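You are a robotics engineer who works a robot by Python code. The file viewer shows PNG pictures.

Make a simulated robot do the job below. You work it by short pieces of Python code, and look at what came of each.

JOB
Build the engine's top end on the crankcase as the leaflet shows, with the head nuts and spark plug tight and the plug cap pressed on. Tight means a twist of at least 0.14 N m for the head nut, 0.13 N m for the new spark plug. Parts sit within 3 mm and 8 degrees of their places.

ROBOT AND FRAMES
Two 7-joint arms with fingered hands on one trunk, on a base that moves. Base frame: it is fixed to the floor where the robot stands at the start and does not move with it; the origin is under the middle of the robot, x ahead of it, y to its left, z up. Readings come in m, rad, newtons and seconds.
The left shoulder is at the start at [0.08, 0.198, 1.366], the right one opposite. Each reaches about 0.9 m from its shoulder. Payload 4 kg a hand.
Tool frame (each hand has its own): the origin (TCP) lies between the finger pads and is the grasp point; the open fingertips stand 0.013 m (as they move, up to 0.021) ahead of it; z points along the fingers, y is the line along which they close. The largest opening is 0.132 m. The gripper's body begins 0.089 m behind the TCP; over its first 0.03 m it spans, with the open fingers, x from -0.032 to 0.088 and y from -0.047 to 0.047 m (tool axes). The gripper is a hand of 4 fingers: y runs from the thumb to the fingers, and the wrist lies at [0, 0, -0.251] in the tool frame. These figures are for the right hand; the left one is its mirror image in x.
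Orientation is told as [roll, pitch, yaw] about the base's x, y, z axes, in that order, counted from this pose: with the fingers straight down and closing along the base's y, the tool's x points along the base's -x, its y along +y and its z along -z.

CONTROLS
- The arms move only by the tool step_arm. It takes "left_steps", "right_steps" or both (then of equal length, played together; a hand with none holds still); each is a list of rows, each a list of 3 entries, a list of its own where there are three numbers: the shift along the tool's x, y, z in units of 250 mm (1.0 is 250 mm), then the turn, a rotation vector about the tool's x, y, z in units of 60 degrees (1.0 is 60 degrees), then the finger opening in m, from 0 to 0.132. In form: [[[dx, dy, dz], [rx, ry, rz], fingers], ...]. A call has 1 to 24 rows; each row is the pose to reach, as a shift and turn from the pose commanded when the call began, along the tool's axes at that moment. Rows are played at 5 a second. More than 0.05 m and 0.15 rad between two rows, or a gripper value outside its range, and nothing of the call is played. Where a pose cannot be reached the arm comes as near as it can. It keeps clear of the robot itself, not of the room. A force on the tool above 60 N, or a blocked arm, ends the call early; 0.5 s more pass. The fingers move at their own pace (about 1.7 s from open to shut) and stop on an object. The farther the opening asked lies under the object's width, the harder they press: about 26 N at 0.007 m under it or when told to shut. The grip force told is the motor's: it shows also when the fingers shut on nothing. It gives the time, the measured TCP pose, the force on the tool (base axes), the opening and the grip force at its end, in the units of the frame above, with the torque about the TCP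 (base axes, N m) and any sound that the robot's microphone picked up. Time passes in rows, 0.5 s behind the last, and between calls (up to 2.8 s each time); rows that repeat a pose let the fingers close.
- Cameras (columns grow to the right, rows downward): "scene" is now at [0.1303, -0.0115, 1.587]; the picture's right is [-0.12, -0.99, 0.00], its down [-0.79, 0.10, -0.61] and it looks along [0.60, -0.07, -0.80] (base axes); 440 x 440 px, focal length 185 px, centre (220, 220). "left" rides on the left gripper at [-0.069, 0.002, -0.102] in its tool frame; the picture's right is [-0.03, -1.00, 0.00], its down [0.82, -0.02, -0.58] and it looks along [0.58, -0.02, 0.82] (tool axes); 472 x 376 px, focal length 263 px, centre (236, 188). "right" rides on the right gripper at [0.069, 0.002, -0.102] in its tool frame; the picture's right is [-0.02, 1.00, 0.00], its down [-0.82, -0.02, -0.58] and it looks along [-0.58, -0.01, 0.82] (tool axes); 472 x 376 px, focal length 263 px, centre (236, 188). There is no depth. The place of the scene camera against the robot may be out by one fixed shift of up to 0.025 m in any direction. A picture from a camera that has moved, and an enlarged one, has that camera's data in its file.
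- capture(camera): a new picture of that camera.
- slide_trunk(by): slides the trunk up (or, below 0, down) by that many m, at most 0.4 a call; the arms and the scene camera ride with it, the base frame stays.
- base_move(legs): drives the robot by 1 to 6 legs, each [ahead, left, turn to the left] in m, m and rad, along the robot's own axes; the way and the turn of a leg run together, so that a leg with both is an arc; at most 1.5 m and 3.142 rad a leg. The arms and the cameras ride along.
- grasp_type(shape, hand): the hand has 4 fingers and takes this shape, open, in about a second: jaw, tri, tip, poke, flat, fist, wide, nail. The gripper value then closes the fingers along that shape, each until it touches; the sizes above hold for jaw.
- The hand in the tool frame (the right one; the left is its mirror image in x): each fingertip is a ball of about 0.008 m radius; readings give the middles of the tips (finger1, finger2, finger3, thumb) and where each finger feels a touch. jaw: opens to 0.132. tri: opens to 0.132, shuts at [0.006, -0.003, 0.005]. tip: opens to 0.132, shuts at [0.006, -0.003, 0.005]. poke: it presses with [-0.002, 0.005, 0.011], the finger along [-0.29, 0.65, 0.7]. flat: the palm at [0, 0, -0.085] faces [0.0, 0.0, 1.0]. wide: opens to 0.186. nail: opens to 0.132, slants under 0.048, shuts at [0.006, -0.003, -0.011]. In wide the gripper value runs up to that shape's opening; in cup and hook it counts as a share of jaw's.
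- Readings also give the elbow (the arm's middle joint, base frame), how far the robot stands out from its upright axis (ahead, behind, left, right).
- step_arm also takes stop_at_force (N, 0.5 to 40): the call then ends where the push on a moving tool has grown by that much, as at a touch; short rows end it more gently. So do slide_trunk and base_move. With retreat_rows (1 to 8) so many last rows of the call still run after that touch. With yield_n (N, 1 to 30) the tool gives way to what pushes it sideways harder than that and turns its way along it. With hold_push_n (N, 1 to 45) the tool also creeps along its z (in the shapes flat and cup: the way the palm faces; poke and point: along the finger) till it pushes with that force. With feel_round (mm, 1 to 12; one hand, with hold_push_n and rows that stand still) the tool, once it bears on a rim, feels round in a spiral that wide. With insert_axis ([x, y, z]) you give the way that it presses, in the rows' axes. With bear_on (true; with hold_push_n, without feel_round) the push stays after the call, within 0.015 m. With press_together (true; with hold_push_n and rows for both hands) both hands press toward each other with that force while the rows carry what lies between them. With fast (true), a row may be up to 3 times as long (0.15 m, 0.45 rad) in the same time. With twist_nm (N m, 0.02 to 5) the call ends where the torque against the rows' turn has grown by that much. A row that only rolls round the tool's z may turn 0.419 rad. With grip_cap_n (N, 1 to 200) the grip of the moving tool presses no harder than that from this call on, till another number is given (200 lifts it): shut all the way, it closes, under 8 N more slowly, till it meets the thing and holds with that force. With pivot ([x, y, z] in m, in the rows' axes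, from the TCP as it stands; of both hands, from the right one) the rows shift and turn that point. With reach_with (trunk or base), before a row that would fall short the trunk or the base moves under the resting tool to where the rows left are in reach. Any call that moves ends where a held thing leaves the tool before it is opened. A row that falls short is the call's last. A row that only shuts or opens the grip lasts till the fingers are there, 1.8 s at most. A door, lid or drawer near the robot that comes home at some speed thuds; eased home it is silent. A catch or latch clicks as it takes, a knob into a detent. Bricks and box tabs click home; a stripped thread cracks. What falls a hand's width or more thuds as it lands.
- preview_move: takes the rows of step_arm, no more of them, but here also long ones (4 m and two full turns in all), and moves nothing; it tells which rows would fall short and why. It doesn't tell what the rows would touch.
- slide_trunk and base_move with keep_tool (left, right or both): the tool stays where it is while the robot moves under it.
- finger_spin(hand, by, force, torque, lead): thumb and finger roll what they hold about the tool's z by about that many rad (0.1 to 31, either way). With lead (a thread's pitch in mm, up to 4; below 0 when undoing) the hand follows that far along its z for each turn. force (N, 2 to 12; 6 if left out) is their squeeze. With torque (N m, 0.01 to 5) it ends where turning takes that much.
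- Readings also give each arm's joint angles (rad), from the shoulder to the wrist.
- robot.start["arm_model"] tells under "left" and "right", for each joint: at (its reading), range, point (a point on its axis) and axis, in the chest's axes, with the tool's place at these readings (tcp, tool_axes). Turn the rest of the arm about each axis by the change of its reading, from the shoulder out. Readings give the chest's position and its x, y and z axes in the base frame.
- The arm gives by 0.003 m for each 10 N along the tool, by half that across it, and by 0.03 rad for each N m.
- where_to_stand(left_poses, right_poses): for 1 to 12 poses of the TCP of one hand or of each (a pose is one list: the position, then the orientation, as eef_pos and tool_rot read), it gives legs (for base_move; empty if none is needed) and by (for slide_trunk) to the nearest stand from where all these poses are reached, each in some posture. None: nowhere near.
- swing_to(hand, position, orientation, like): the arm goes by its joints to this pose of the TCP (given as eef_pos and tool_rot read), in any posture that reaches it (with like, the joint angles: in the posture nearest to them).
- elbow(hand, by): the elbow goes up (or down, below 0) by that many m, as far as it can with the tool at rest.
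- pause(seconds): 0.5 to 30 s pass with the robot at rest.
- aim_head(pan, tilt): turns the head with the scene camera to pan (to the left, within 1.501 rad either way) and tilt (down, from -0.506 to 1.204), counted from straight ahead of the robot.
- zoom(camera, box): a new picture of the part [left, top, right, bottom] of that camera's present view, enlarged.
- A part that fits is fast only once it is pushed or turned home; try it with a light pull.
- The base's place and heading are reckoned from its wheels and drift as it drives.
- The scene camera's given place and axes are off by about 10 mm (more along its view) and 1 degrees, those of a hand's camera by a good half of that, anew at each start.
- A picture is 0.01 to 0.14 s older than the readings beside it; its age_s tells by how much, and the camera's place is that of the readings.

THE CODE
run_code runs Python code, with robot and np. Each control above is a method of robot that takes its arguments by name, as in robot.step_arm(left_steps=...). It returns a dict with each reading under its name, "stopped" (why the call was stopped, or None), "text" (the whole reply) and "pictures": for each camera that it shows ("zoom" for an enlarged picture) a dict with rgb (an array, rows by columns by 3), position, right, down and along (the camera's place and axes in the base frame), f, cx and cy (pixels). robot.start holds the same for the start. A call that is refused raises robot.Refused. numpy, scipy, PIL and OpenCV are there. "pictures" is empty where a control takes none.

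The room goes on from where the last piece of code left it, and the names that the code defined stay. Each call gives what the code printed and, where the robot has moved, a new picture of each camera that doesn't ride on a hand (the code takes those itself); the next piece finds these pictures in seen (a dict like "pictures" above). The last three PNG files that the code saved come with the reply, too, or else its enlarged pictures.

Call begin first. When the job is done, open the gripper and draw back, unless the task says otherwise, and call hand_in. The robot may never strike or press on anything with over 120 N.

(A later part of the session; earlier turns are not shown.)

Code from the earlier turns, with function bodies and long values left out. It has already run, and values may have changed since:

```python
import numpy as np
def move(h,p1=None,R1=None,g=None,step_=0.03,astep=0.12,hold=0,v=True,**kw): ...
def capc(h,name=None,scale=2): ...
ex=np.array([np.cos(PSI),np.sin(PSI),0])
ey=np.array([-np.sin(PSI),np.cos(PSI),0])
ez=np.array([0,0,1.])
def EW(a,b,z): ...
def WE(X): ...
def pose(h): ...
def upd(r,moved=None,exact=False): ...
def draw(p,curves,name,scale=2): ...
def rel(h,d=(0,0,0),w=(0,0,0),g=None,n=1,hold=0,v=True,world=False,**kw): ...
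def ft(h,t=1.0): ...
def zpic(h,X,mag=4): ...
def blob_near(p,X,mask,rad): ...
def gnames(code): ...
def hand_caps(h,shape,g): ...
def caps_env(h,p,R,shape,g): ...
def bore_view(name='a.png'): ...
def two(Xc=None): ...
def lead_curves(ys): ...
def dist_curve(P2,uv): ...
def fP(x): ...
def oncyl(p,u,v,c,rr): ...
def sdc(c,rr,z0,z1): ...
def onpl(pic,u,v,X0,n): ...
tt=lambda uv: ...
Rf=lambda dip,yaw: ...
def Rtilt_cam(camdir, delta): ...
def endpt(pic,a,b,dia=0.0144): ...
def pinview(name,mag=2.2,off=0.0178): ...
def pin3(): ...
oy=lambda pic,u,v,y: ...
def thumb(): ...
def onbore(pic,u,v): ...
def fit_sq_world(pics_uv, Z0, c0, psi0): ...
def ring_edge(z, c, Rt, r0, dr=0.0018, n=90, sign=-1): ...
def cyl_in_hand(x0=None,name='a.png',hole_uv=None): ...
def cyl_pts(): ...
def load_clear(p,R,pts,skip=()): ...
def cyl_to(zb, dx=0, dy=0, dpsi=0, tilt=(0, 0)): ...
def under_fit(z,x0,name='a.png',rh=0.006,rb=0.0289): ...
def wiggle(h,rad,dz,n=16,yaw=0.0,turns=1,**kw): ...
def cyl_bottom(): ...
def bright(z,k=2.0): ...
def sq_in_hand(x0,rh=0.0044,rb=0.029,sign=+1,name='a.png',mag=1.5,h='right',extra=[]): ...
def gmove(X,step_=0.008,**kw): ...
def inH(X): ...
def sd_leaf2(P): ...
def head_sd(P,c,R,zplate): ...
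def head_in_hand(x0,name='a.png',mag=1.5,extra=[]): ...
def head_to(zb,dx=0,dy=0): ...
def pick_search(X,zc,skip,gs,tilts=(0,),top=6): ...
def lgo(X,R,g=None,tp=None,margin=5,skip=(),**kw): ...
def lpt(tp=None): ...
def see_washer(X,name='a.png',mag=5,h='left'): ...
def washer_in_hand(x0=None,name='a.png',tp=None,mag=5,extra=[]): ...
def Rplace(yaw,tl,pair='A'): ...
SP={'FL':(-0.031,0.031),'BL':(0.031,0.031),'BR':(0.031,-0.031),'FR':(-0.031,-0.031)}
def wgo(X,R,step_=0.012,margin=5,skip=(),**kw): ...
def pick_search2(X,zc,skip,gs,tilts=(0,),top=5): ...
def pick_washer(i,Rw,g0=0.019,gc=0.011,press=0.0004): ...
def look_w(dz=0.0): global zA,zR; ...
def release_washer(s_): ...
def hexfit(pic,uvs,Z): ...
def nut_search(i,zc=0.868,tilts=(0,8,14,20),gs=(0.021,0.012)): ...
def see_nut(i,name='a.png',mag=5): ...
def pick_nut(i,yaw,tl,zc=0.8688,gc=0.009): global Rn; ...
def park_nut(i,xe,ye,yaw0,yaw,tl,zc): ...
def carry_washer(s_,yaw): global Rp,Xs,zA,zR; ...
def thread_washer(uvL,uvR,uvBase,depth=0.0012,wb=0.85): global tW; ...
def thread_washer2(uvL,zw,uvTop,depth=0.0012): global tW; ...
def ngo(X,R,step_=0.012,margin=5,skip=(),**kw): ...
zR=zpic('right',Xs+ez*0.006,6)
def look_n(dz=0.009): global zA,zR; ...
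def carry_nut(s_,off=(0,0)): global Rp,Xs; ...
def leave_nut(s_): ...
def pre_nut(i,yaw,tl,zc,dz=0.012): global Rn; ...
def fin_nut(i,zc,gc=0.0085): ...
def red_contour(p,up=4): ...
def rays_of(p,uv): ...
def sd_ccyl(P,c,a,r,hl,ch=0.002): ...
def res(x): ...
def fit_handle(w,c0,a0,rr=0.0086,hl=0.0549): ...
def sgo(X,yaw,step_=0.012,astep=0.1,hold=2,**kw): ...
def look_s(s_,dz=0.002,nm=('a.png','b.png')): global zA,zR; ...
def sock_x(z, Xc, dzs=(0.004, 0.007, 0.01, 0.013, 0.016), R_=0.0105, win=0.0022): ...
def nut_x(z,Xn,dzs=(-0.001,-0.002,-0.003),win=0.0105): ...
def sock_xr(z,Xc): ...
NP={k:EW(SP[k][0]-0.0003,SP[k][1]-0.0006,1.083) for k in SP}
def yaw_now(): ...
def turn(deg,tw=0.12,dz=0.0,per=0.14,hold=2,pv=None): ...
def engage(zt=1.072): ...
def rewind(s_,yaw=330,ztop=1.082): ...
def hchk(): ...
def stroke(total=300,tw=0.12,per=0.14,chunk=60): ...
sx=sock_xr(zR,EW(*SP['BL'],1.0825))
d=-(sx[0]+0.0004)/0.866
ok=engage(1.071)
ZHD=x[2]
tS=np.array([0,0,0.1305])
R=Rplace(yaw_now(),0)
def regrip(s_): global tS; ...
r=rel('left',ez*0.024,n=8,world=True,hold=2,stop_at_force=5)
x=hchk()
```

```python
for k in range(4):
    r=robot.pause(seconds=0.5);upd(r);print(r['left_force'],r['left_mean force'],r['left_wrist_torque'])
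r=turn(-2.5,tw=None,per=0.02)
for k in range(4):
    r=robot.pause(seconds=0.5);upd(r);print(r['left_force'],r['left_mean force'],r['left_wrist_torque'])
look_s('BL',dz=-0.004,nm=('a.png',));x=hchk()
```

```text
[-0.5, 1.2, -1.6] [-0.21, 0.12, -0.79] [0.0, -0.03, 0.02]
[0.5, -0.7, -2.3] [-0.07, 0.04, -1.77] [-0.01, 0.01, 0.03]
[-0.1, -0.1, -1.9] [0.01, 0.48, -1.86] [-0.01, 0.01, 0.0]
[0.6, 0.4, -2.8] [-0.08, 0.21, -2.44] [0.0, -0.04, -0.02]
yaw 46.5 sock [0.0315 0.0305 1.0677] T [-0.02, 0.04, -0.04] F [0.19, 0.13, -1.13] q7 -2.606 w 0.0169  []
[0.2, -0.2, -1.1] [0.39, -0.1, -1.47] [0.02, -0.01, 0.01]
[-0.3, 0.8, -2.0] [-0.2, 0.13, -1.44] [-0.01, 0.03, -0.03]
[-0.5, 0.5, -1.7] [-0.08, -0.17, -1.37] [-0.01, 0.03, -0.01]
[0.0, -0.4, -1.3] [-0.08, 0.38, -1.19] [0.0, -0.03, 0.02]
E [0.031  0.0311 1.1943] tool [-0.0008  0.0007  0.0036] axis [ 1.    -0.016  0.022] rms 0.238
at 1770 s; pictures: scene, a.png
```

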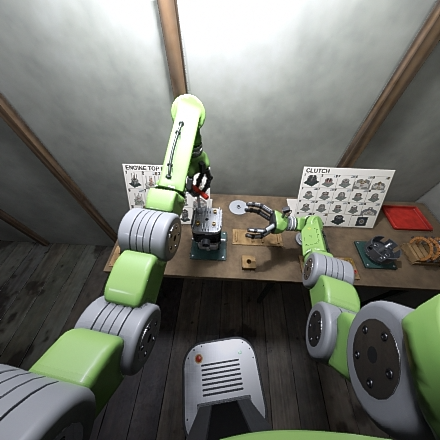

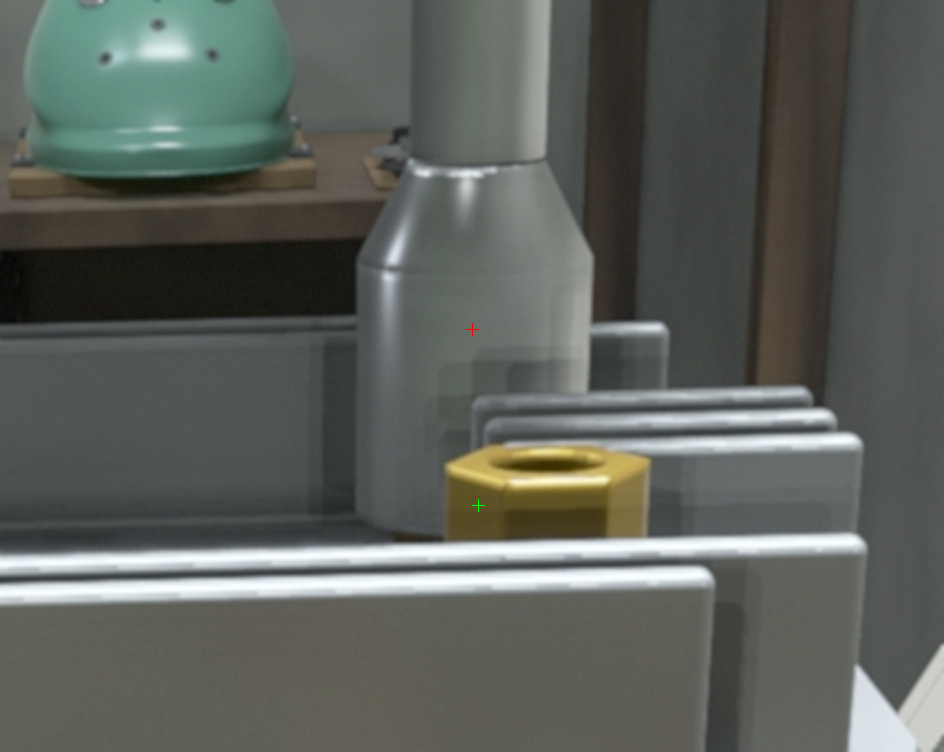

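```python
r=rel('left',ez*0.008,n=8,world=True,hold=2,stop_at_force=9)
print(WE(lpt(tS)))
if not r['stopped']: r=rel('left',ez*0.018,n=9,world=True,hold=2,stop_at_force=9)
print(WE(lpt(tS)))
look_s('BL',dz=-0.004,nm=('a.png',));x=hchk()
z=zpic('right',EW(0,0,1.06),2.6);draw(bright(z,1.3),[],'b.png')
```

```text
left est [0.6598 0.0182 1.2059] rpy [-0.    -0.004  0.622] F [-0.3, -0.1, -1.2] T [-0.02, 0.03, 0.0] w 0.0169 gf 16.5 q [-0.321, 0.705, 0.963, 0.361, 1.169, -2.728, -2.595]
  | left_mean force: [-0.19, -0.12, -1.34]
  | left_touch: [[-0.019, 0.0086, 0.0048], [0.0179, 0.0093, 0.0046], [0.0195, -0.0093, 0.0053], [-0.0178, -0.0099, 0.0051]]
  | right_mean force: [-0.29, -0.34, -0.17]
  | stops so far: 3, the hardest at 115 N
[0.0318 0.0305 1.076 ]
left est [0.6599 0.0181 1.2241] rpy [-0.    -0.005  0.623] F [0.3, 0.3, -1.3] T [0.01, -0.01, -0.03] w 0.0169 gf 15.8 q [-0.321, 0.74, 0.998, 0.3, 1.19, -2.752, -2.571]
  | left_mean force: [0.16, -0.25, -1.09]
  | left_touch: [[-0.0192, 0.0089, 0.0053], [0.0183, 0.0091, 0.005], [0.0191, -0.0086, 0.005], [-0.0182, -0.0094, 0.0048]]
  | right_mean force: [-0.27, -0.14, 0.35]
  | stops so far: 3, the hardest at 115 N
[0.0319 0.0305 1.0942]
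E [0.031  0.0312 1.2206] tool [-0.0008  0.0007  0.0038] axis [ 1.    -0.015  0.021] rms 0.191
at 1775 s; pictures: scene, a.png, b.png
```

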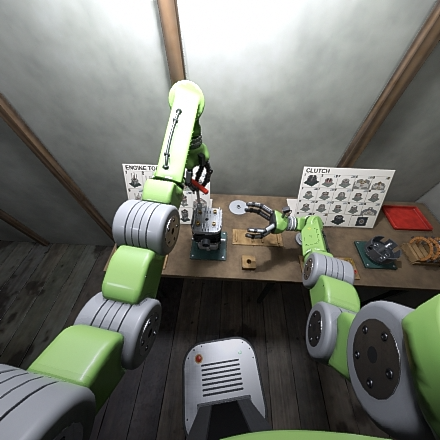

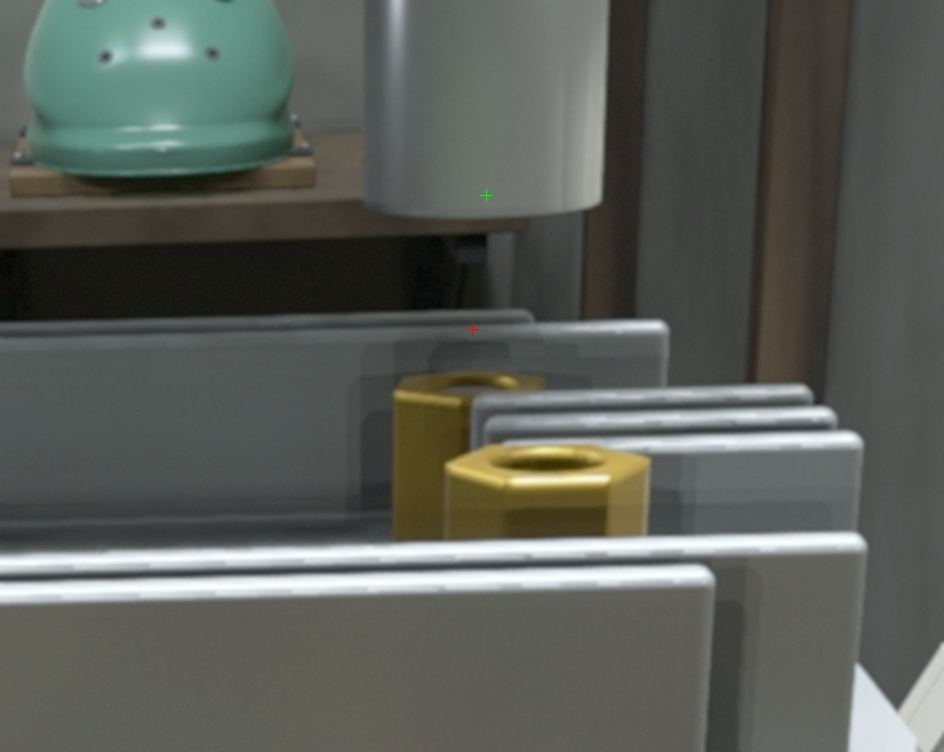

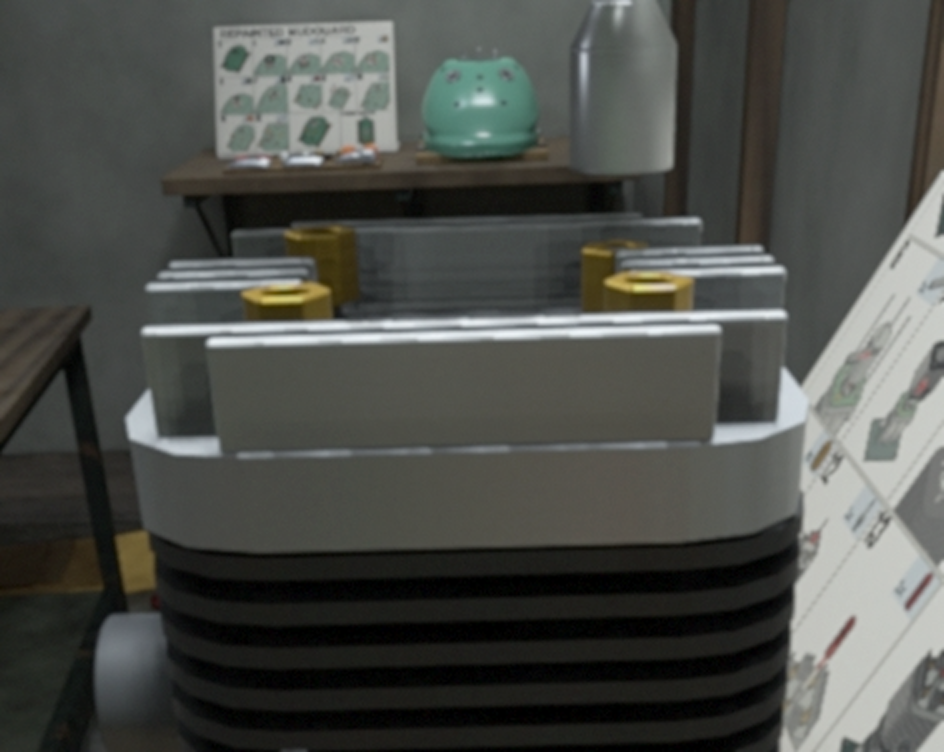

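```python
for k in SP: NP[k]=EW(SP[k][0]-0.0003,SP[k][1]-0.0002,1.083)
def hover(s_,yaw=330):
    X=NP[s_].copy();X[2]=1.083;y0=yaw_now();X0=lpt(tS)
    sgo((X0+X)/2*np.array([1,1,0])+ez*1.097,(yaw+y0)/2,astep=0.145,hold=0)
    sgo(X+ez*0.012,yaw,astep=0.145)
    sgo(X+ez*0.0035,yaw,step_=0.002)
    return chk_s(s_)
def chk_s(s_,nm=('a.png','b.png')):
    look_s(s_,nm=nm)
    sx=sock_xr(zR,EW(*SP[s_],lpt(tS)[2]));nx=nut_x(zR,EW(*SP[s_],1.083),dzs=(-0.0005,-0.001,-0.0015))
    print('sock',np.round(sx,5),'nut',np.round(nx,5));return sx[0]-nx[0]
d=hover('FR');x=hchk()
```

```text
sock [-0.0014 -0.0003  1.0979] q [-0.38, 0.644, 1.285, 0.08, 1.138, -2.681, -0.096] None 1.428
sock [-0.03   -0.0316  1.0952] q [-0.457, 0.56, 1.445, 0.028, 1.19, -2.754, 2.508] [0.01, -0.07, -1.39] 1.413
sock [-0.0317 -0.0309  1.0852] q [-0.452, 0.527, 1.433, 0.086, 1.236, -2.794, 2.541] [-0.3, -0.09, -1.53] 1.408
sock [-0.0003  0.0211] nut [0.0016 0.0177]
E [-0.0307 -0.0302  1.2103] tool [-0.0007  0.0006  0.0048] axis [ 1.    -0.008  0.021] rms 0.143
at 1786 s; pictures: scene, a.png, b.png
```

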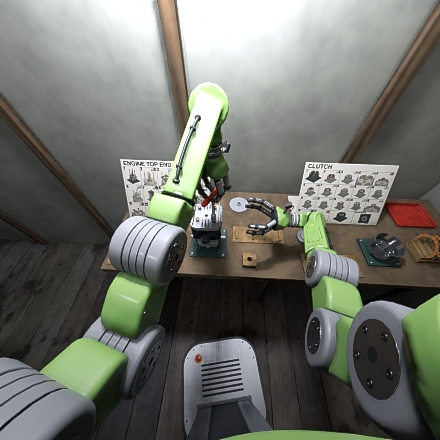

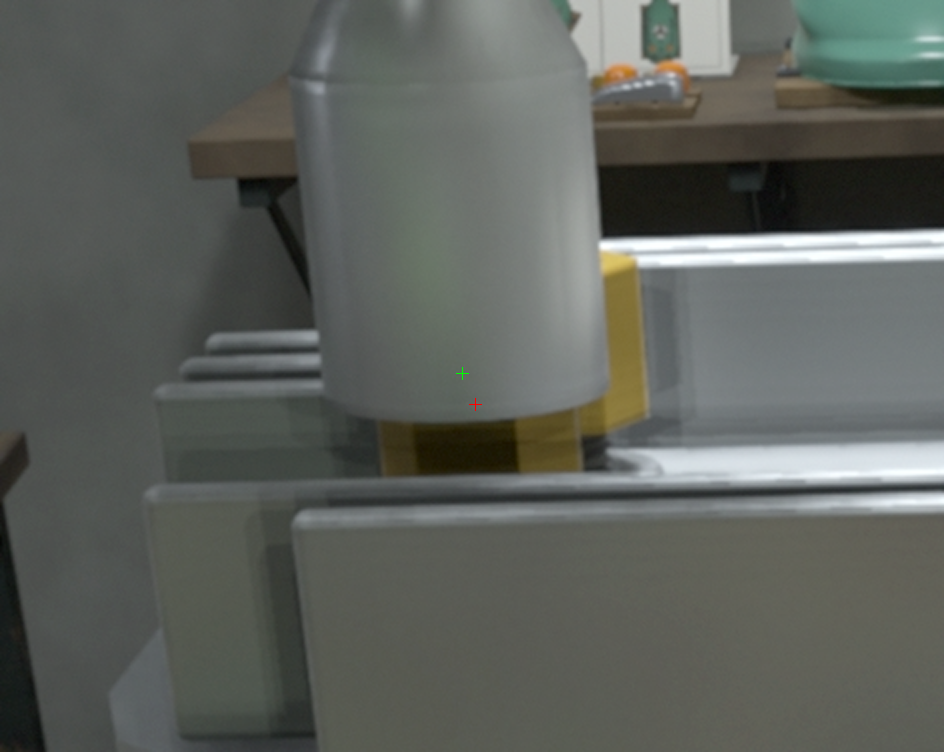

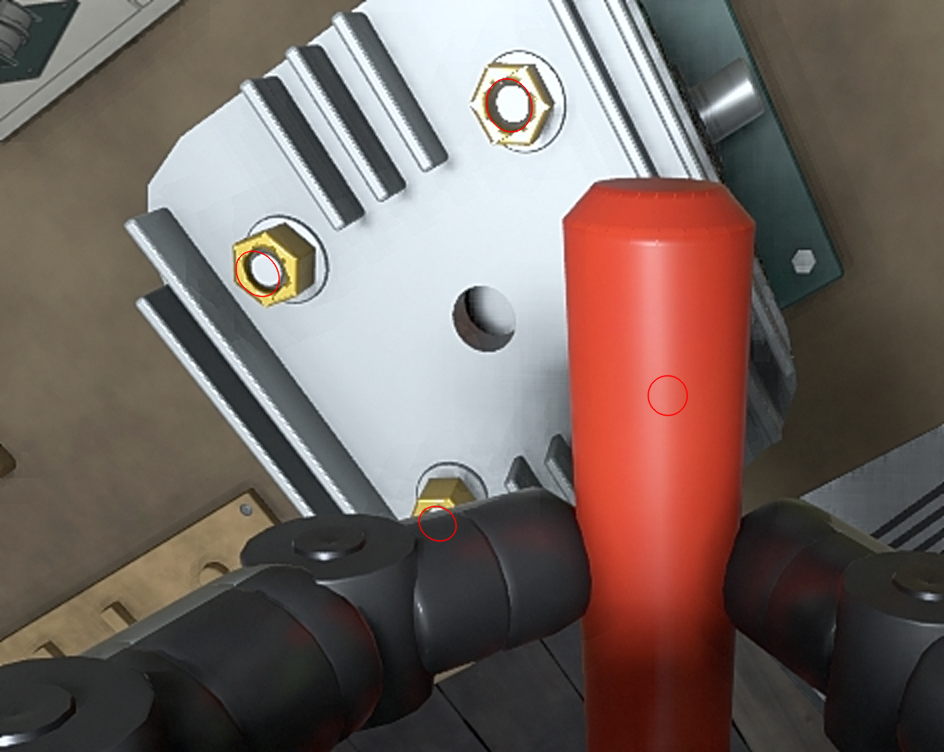

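```python
r=rel('left',ex*0.0008-ey*0.0003,n=2,world=True,hold=2,v=False)
ok=engage(1.072)
if ok:
    r=rel('left',-ez*0.007,n=14,world=True,hold=2,stop_at_force=2.0)
    print(WE(lpt(tS)))
look_s('FR',dz=0.0,nm=('a.png',));x=hchk()
```

```text
engage [-0.0311 -0.0311  1.0722] [0.61, 0.33, -1.25] 
left est [ 0.5875 -0.0299  1.1953] rpy [-0.002 -0.    -0.716] F [-0.2, 0.1, 0.4] T [0.01, 0.04, 0.01] w 0.0169 gf 15.7 q [-0.452, 0.478, 1.405, 0.15, 1.197, -2.752, 2.505]
  | left_mean force: [-0.02, 0.16, 0.11]
  | left_touch: [[-0.0184, 0.0094, 0.0055], [0.0179, 0.0095, 0.0051], [0.018, -0.0087, 0.0048], [-0.0186, -0.009, 0.0057]]
  | right_mean force: [-0.15, -0.19, 0.41]
  | stops so far: 3, the hardest at 115 N
[-0.031  -0.0312  1.0654]
E [-0.0301 -0.0307  1.191 ] tool [-0.0006  0.0006  0.0046] axis [ 1.    -0.007  0.016] rms 0.123
at 1794 s; pictures: scene, a.png
```

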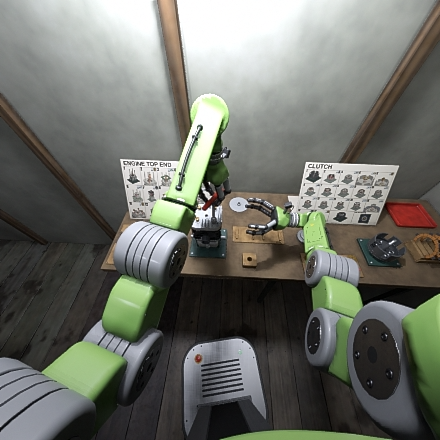

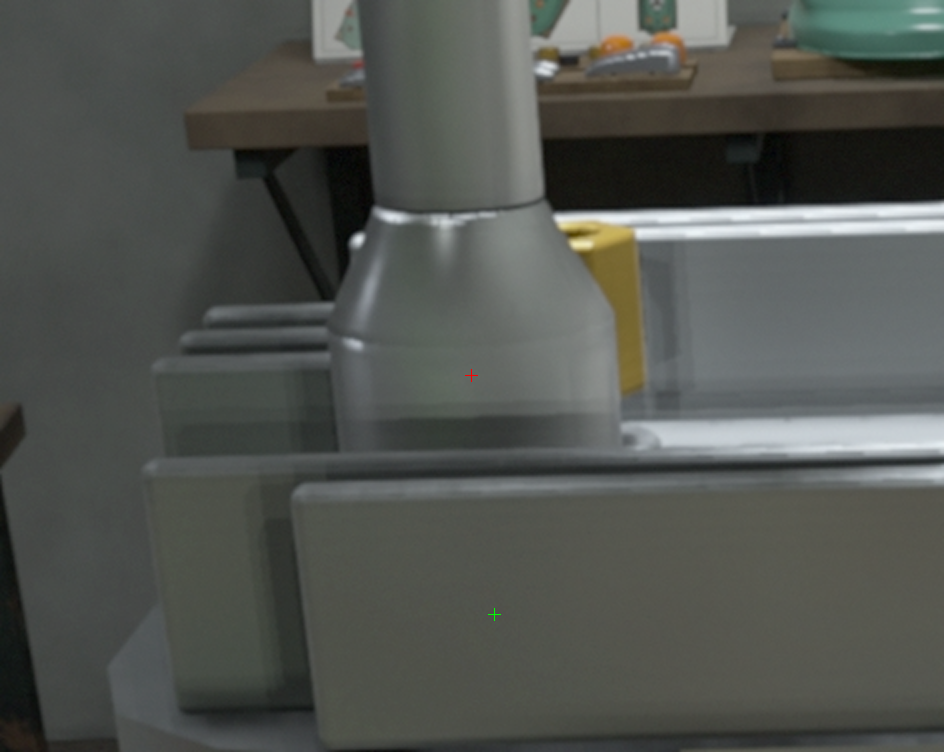

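```python
import io,contextlib
def quiet(f,*a,**k):
    with contextlib.redirect_stdout(io.StringIO()): return f(*a,**k)
def hfit():
    w=capc('left');p,R=pose('left');c0=np.array([p[0],p[1],ZHD])
    x=quiet(fit_handle,w,c0,np.arctan2(R[1,0],R[0,0]));ht=R.T@(x[:3]-p)
    a=R.T@np.array([np.cos(x[3]),np.sin(x[3]),x[4]]);a*=np.sign(a[0]);return x,ht,np.degrees(np.arctan2(a[1],a[0]))
def fork_on(s_):
    global tS,ZHD,TOT
    r=rel('left',g=0.022,hold=4,v=False);ZHD=1.191
    x,ht,da=hfit();tS=np.array([0,0,0.1305]);print('handle',np.round(WE(x[:3]),4),round(da,1))
    r=move('left',np.array([NP[s_][0],NP[s_][1],x[2]+0.004]),Rplace(yaw_now(),0),step_=0.001,hold=2,v=False);TOT=0
def tz(n=3):
    return np.mean([upd(robot.pause(seconds=0.5))['left_wrist_torque'][2] for k in range(n)])
def fstroke(yend=35,per=0.14,chunk=90,lim=0.09):
    global TOT
    while yaw_now()>yend+1:
        d=min(chunk,yaw_now()-yend);y0=yaw_now();r=quiet(turn,d,0.12,per=per);TOT+=y0-yaw_now();t=r['left_wrist_torque'][2]
        print(' tot',round(TOT),'yaw',round(yaw_now()),'T',r['left_wrist_torque'],'F',r.get('left_mean force'),r['stopped'] or '')
        if r['stopped'] or (t>lim and tz()>lim): return False
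    return True
def frewind(s_):
    global TOT
    x,ht,da=hfit();r=rel('left',w=[0,0,np.radians(da)],n=3,g=0.036,hold=3,v=False);TOT+=da
    y0=yaw_now();X=np.array([NP[s_][0],NP[s_][1],x[2]+0.004])
    r=move('left',X+ez*0.024,Rplace(y0,0),step_=0.008,v=False,stop_at_force=4)
    if r['stopped']: raise RuntimeError(r['stopped'])
    r=move('left',X+ez*0.024,Rplace(y0+90,0),astep=0.145,v=False)
    r=move('left',X+ez*0.024,Rplace(y0+180,0),astep=0.145,v=False,hold=2)
    x,ht,da=hfit();print('  rewound',np.round(ht,4),round(da,1))
    if abs(ht[1])>0.004 or abs(ht[0])>0.006 or abs(da)>8 or abs(ht[2]-0.028)>0.005: raise RuntimeError('handle not as expected')
    r=move('left',X,Rplace(y0+180-da,0),step_=0.005,v=False,stop_at_force=4)
    if r['stopped']: raise RuntimeError(r['stopped'])
    r=rel('left',g=0.022,hold=2,v=False)
NP['FR']=EW(-0.0308,-0.0311,1.083)
fork_on('FR')
if fstroke(): frewind('FR')
capc('left','a.png');
```

```text
handle [-0.03   -0.0303  1.1918] -0.3
 tot 90 yaw 240 T [0.04, 0.01, 0.0] F [0.1, -0.18, -0.02] 
 tot 180 yaw 150 T [0.02, 0.0, -0.01] F [-0.04, 0.05, 0.12] 
 tot 270 yaw 60 T [0.01, 0.04, 0.01] F [-0.31, -0.15, -0.02] 
 tot 295 yaw 35 T [-0.01, 0.03, 0.03] F [-0.2, -0.08, 0.29] 
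  rewound [0.0004 0.0002 0.0304] -0.6
at 1819 s; pictures: scene, a.png
```

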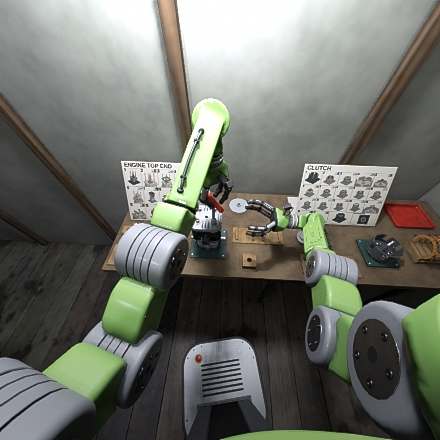

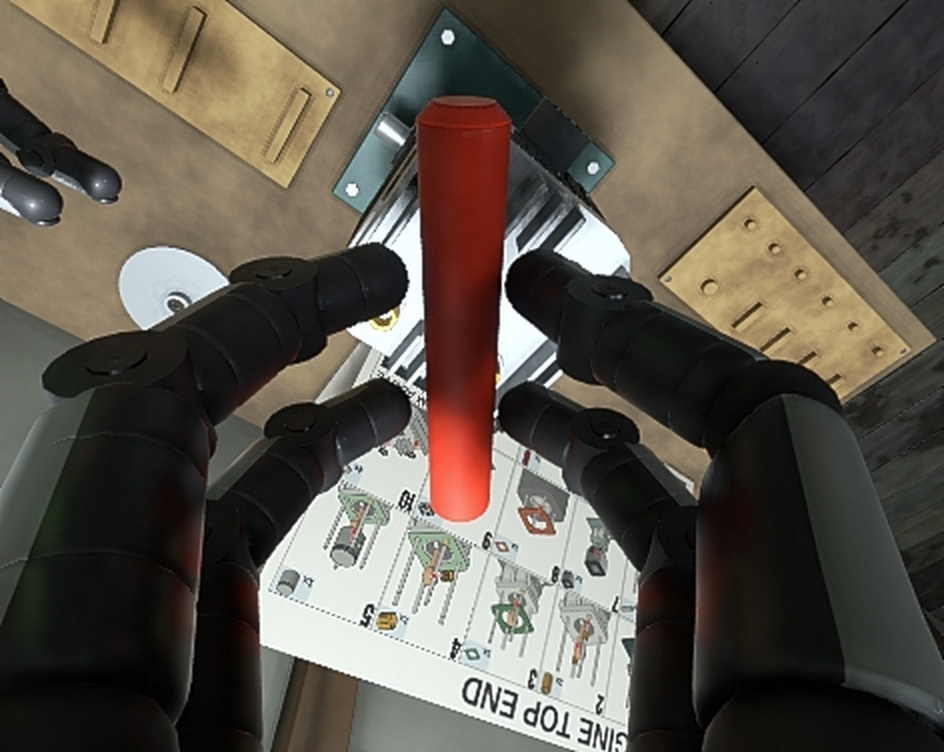

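```python
def rundown(s_,nmax=7):
    for k in range(nmax):
        free=fstroke(per=0.14 if TOT<1000 else 0.08,chunk=90 if TOT<1000 else 45)
        if not free: return True
        frewind(s_)
    return False
print(rundown('FR',5),TOT)
capc('left','a.png');
```

```text
tot 384 yaw 126 T [0.0, 0.02, 0.02] F [0.16, -0.08, -0.06] 
 tot 474 yaw 36 T [-0.02, 0.0, 0.02] F [-0.52, 0.07, 0.44] 
 tot 475 yaw 35 T [0.02, 0.0, 0.02] F [-0.31, 0.22, 0.66] 
  rewound [0.0012 0.0003 0.0316] -0.8
 tot 558 yaw 133 T [0.02, -0.02, 0.0] F [0.26, 0.0, 0.12] 
 tot 647 yaw 44 T [0.02, 0.04, 0.02] F [0.34, -0.04, 0.42] 
 tot 656 yaw 35 T [-0.03, 0.01, 0.01] F [-0.22, -0.03, 0.14] 
  rewound [ 0.0008 -0.0003  0.0291] -0.4
 tot 739 yaw 132 T [0.01, -0.01, 0.04] F [-0.24, 0.25, 0.12] 
 tot 829 yaw 42 T [0.03, -0.02, 0.0] F [-0.48, -0.04, 0.3] 
 tot 836 yaw 35 T [0.01, 0.0, 0.03] F [-0.3, -0.25, -0.28] 
  rewound [0.0004 0.001  0.0304] -0.4
 tot 919 yaw 132 T [-0.02, -0.02, 0.01] F [0.22, -0.11, 0.35] 
 tot 1009 yaw 42 T [0.02, 0.01, 0.03] F [-0.29, 0.14, -0.07] 
 tot 1016 yaw 35 T [0.0, -0.03, 0.01] F [-0.05, 0.16, 0.54] 
  rewound [ 0.0021 -0.0002  0.0323] -0.7
 tot 1053 yaw 179 T [-0.01, -0.02, 0.0] F [0.16, 0.22, 0.18] 
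 tot 1098 yaw 134 T [0.0, 0.01, 0.03] F [0.27, 0.39, -0.13] 
 tot 1143 yaw 89 T [0.0, 0.02, 0.05] F [-0.43, -0.24, -0.83] 
 tot 1188 yaw 44 T [-0.03, 0.01, 0.04] F [-0.4, -0.05, -0.08] 
 tot 1197 yaw 35 T [0.0, -0.02, 0.02] F [-0.02, 0.55, 0.08] 
  rewound [-0.0007  0.0004  0.0308] -0.4
False 1189.8859371756957
at 1912 s; pictures: scene, a.png
```

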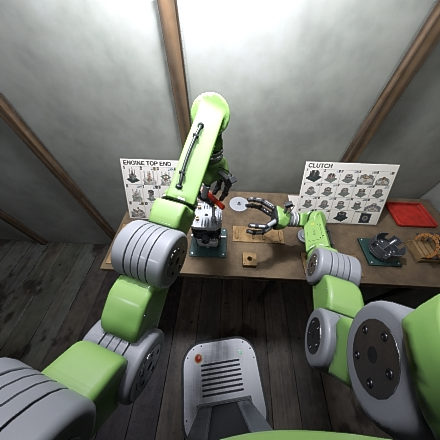

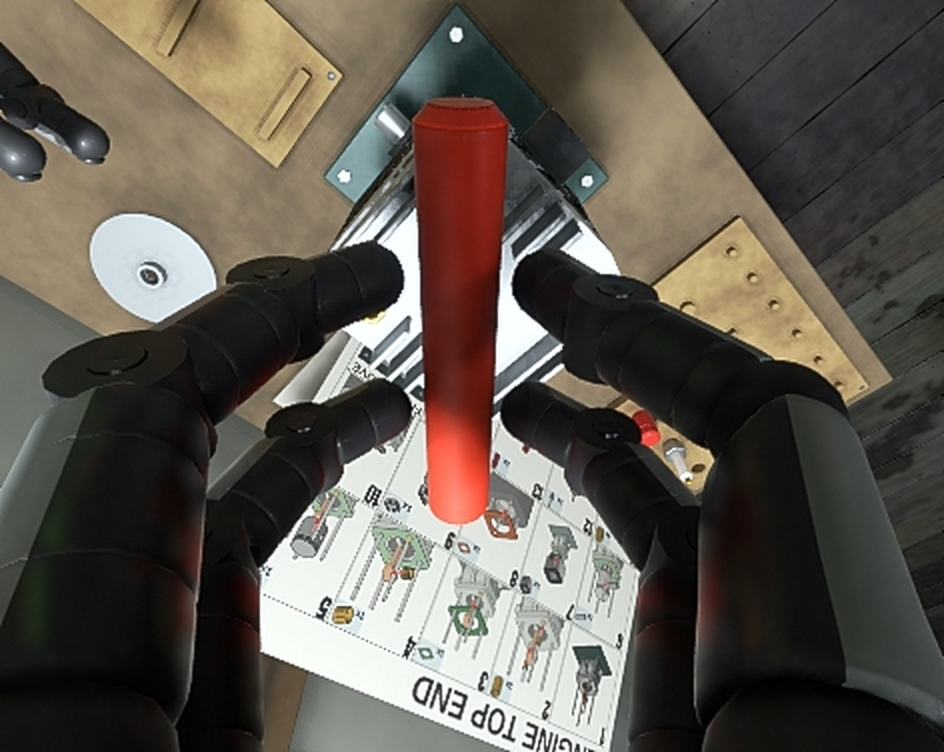

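```python
def tighten(s_,goal=0.235):
    global TOT
    for k in range(20):
        if yaw_now()<45: frewind(s_)
        y0=yaw_now();r=quiet(turn,15,0.15,per=0.045);TOT+=y0-yaw_now();t=tz(3)
        print(' tot',round(TOT),'yaw',round(yaw_now()),'Tz',round(t,3),r['left_wrist_torque'],r['stopped'] or '',[l for l in r['text'].split('\n') if not l.startswith(('time','left_','right_','trunk','robot x','stands','chest','head','stops so'))])
        if t>=goal: return t
print(rundown('FR',3),TOT)
print(tighten('FR'))
capc('left','a.png');
```

```text
tot 1235 yaw 177 T [-0.05, 0.02, -0.01] F [-0.33, 0.03, -0.2] 
 tot 1280 yaw 132 T [0.02, -0.02, 0.0] F [-0.19, 0.24, -0.72] 
 tot 1325 yaw 87 T [-0.01, 0.0, 0.07] F [0.51, -0.26, -0.48] 
 tot 1370 yaw 42 T [0.01, 0.0, 0.12] F [-0.29, 0.28, -0.62] 
True 1369.7928220131812
  rewound [-0.0003  0.0002  0.0299] -2.3
 tot 1374 yaw 221 Tz 0.107 [-0.06, 0.01, 0.09]  ["left joints allow a turn about the tool's z of: [3.665, -2.443]"]
 tot 1389 yaw 206 Tz 0.107 [0.0, 0.02, 0.16]  ["left joints allow a turn about the tool's z of: [3.316, -2.618]"]
 tot 1404 yaw 191 Tz 0.147 [0.0, 0.0, 0.2]  ["left joints allow a turn about the tool's z of: [3.142, -2.967]"]
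 tot 1419 yaw 176 Tz 0.18 [-0.02, -0.02, 0.22]  ["left joints allow a turn about the tool's z of: [2.793, -3.142]"]
 tot 1434 yaw 161 Tz 0.19 [0.03, 0.01, 0.2]  ["left joints allow a turn about the tool's z of: [2.618, -3.491]"]
 tot 1449 yaw 146 Tz 0.25 [0.04, 0.03, 0.22]  ["left joints allow a turn about the tool's z of: [2.269, -3.665]"]
0.25
at 1955 s; pictures: scene, a.png
```

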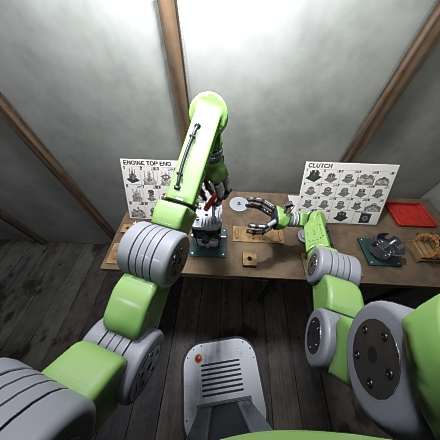

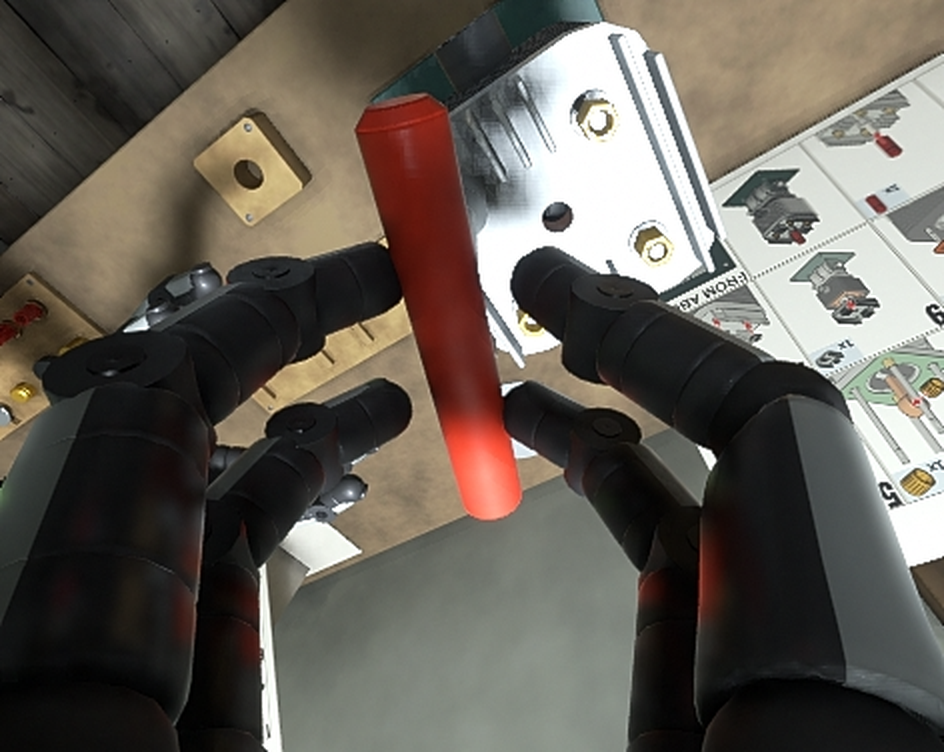

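```python
def takeoff(s_):
    x,ht,da=hfit();r=quiet(turn,da,None,per=0.06)
    regrip(s_)
    t=tz(2);print('tz',t)
    r=turn(-2.0,tw=None,per=0.02)
    r=rel('left',ez*0.010,n=10,world=True,hold=2,stop_at_force=9,v=False);print(WE(lpt(tS)),r['stopped'],r.get('left_mean force'))
    if r['stopped']: raise RuntimeError('stopped')
    r=rel('left',ez*0.018,n=9,world=True,hold=2,stop_at_force=9,v=False);print(WE(lpt(tS)),r['stopped'],r.get('left_mean force'))
    if r['stopped']: raise RuntimeError('stopped')
    look_s(s_,dz=-0.002,nm=('c.png',))
takeoff('FR')
def hover(s_,yaw=330):
    X=NP[s_].copy();X[2]=1.083;y0=yaw_now();X0=lpt(tS)
    sgo((X0+X)/2*np.array([1,1,0])+ez*1.097,(yaw+y0)/2,astep=0.145,hold=0)
    sgo(X+ez*0.012,yaw,astep=0.145)
    sgo(X+ez*0.005,yaw,step_=0.002)
    return chk_s(s_)
d=hover('FL');x=hchk()
```

```text
E [-0.0306 -0.0324  1.187 ] tool [0.0004 0.0005 0.0091] axis [ 0.999 -0.034 -0.028] rms 0.186
[[-0.0179, 0.0094, 0.0038], [0.0176, 0.0077, 0.003], [0.0177, -0.009, 0.0024], [-0.0175, -0.008, 0.0029]] 0.0165 [0.01, -0.02, 0.02] [-0.02, 0.25, 0.01]
E [-0.0313 -0.0326  1.1894] tool [0.0002 0.0006 0.0013] axis [ 1.    -0.013 -0.004] rms 0.167
tS [ 0.0004 -0.0015  0.1279]
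tz 0.025
yaw 161.6 sock [-0.0305 -0.0305  1.0631] T [-0.02, -0.01, 0.01] F [0.05, -0.01, 0.13] q7 -0.4 w 0.0165  []
[-0.0307 -0.0305  1.0732] None [-0.15, -0.21, -1.12]
[-0.0306 -0.0306  1.0913] None [0.19, 0.17, -1.47]
sock [-0.031   0.0005  1.0979] q [-0.394, 0.546, 1.489, 0.017, 1.248, -2.81, 1.037] None 1.405
sock [-0.0312  0.0306  1.0941] q [-0.333, 0.506, 1.531, 0.016, 1.251, -2.819, 2.445] [0.1, 0.12, -1.12] 1.405
sock [-0.0313  0.0306  1.0878] q [-0.33, 0.483, 1.529, 0.037, 1.244, -2.801, 2.436] [-0.21, -0.8, -1.47] 1.405
sock [0.0008 0.0209] nut [-0.0005  0.015 ]
E [-0.0298  0.0325  1.2174] tool [-0.0001  0.0006 -0.0017] axis [ 1.    -0.002  0.051] rms 0.169
at 1975 s; pictures: scene, c.png, a.png, b.png
```

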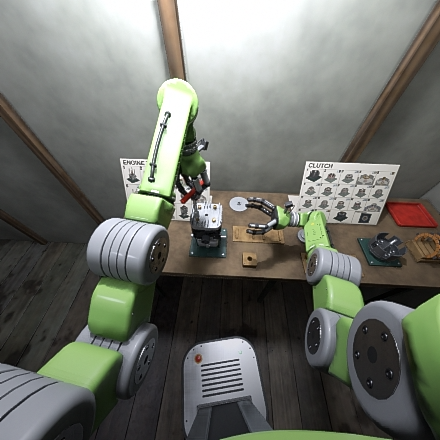

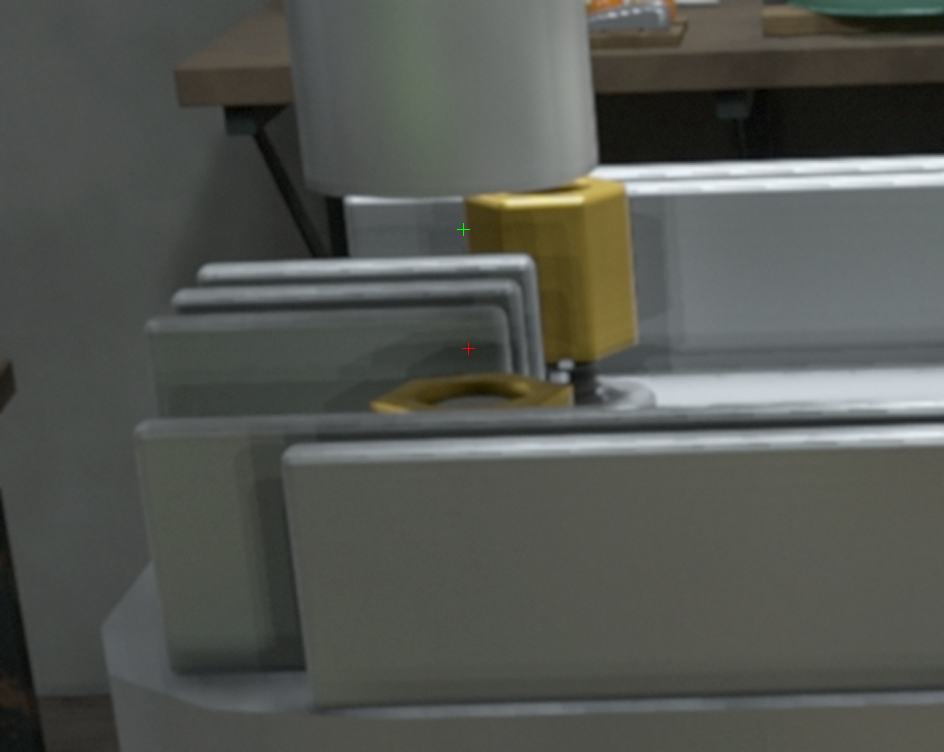

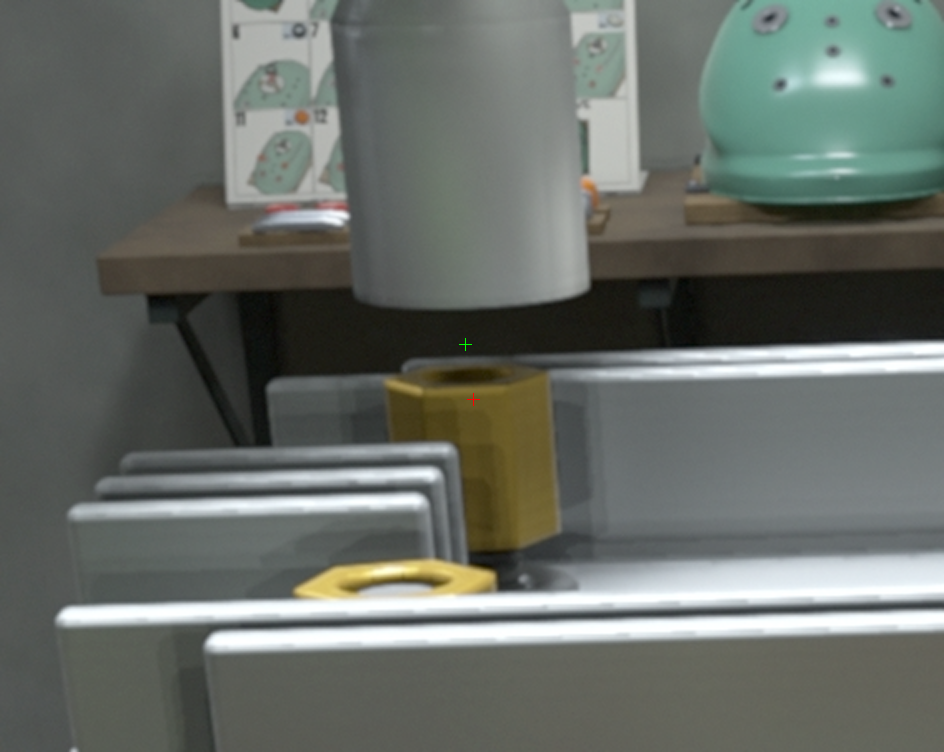

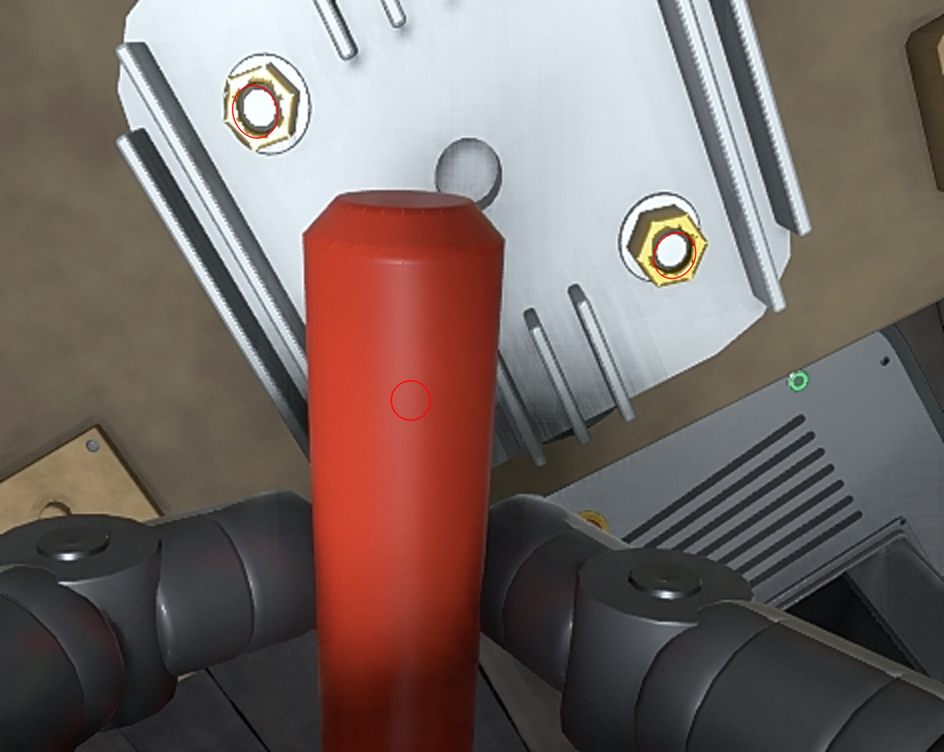

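```python
m=[(330,sock_xr(zR,EW(*SP['FL'],1.092))[0]-(WE(lpt(tS))[0]-SP['FL'][0]))]
tS[2]=0.1255
X=NP['FL'].copy();X[2]=1.083
sgo(X+ez*0.005,270,astep=0.14,grip_cap_n=12)
d=chk_s('FL');x=hchk()
m.append((270,sock_xr(zR,EW(*SP['FL'],1.09))[0]-(WE(lpt(tS))[0]-SP['FL'][0])));print(m)
```

```text
sock [-0.0303  0.031   1.0884] q [-0.335, 0.48, 1.489, 0.099, 1.314, -2.882, 1.461] [0.28, 0.31, -1.49] 1.405
sock [0.0017 0.021 ] nut [-0.0005  0.015 ]
E [-0.0285  0.0305  1.215 ] tool [ 0.      0.0005 -0.0009] axis [ 1.    -0.003  0.007] rms 0.159
[(330, np.float64(0.0016513220997175964)), (270, np.float64(0.0013141106048520426))]
at 1978 s; pictures: scene, a.png, b.png
```

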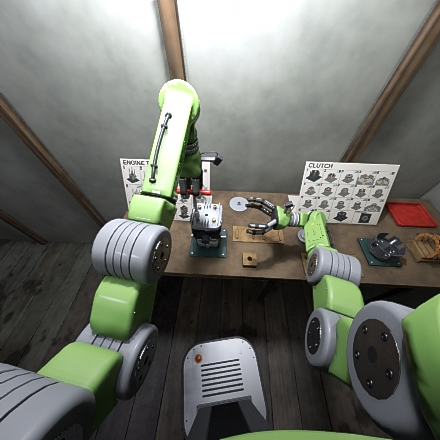

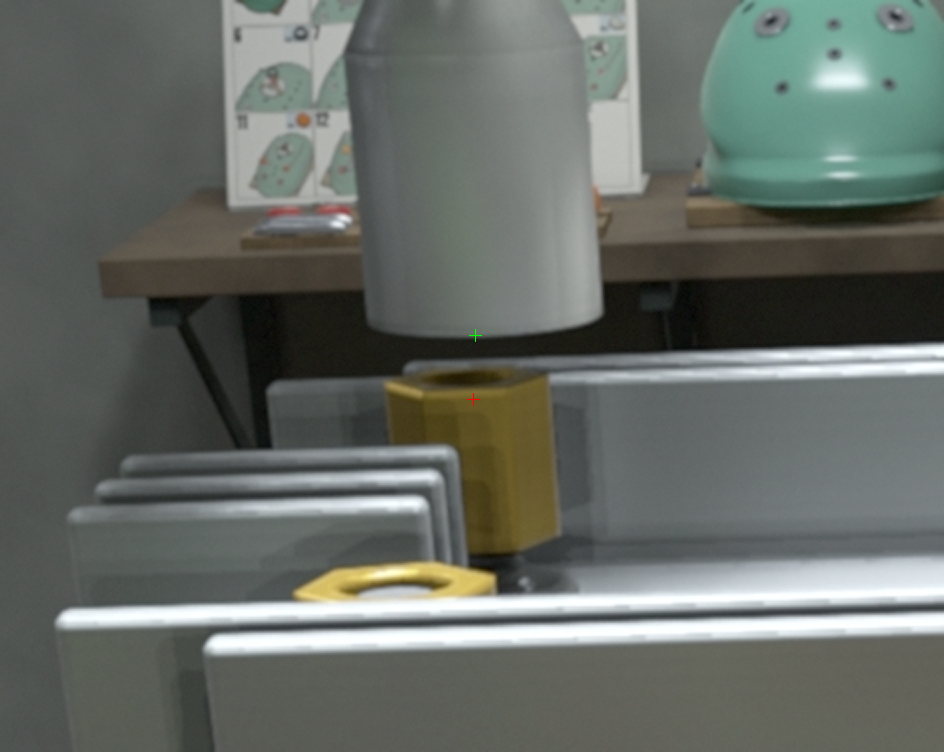

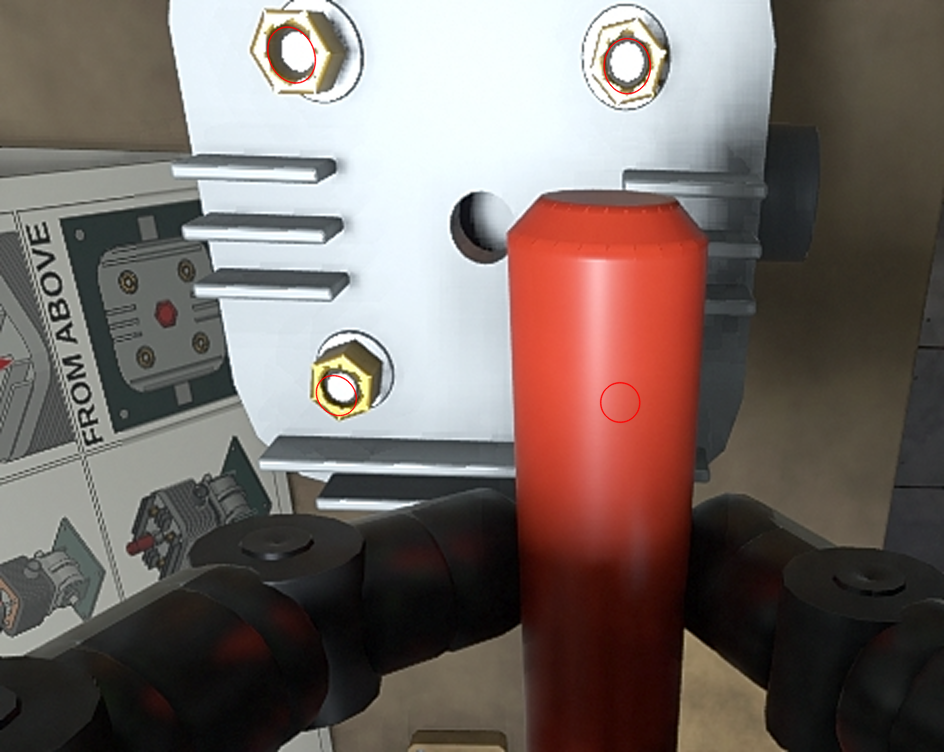

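```python
tS[:2]+=[-0.0007,0.0012]
r=rel('left',-ex*0.0018+ey*0.0004-ez*0.003,n=4,world=True,hold=2,v=False)
d=chk_s('FL',nm=('c.png',))
if abs(d)>0.0005: r=rel('left',-ex*d*0.8,n=2,world=True,hold=2,v=False)
ok=engage(1.072)
if ok:
    r=rel('left',-ez*0.007,n=14,world=True,hold=2,stop_at_force=2.0)
    print(WE(lpt(tS)))
look_s('FL',dz=0.0,nm=('a.png',));x=hchk()
```

```text
sock [-0.0006  0.021 ] nut [-0.0004  0.0149]
engage [-0.0308  0.0304  1.0826] [-0.6, 0.1, -2.5] stopped in row 7 (left hand): the force on the tool changed by as much as was asked; the commanded pose now lies on the row's line, as far along as the tool got
E [-0.0303  0.0306  1.2102] tool [-0.      0.0005 -0.0012] axis [ 1.    -0.001  0.012] rms 0.159
at 1981 s; pictures: scene, c.png, a.png
```

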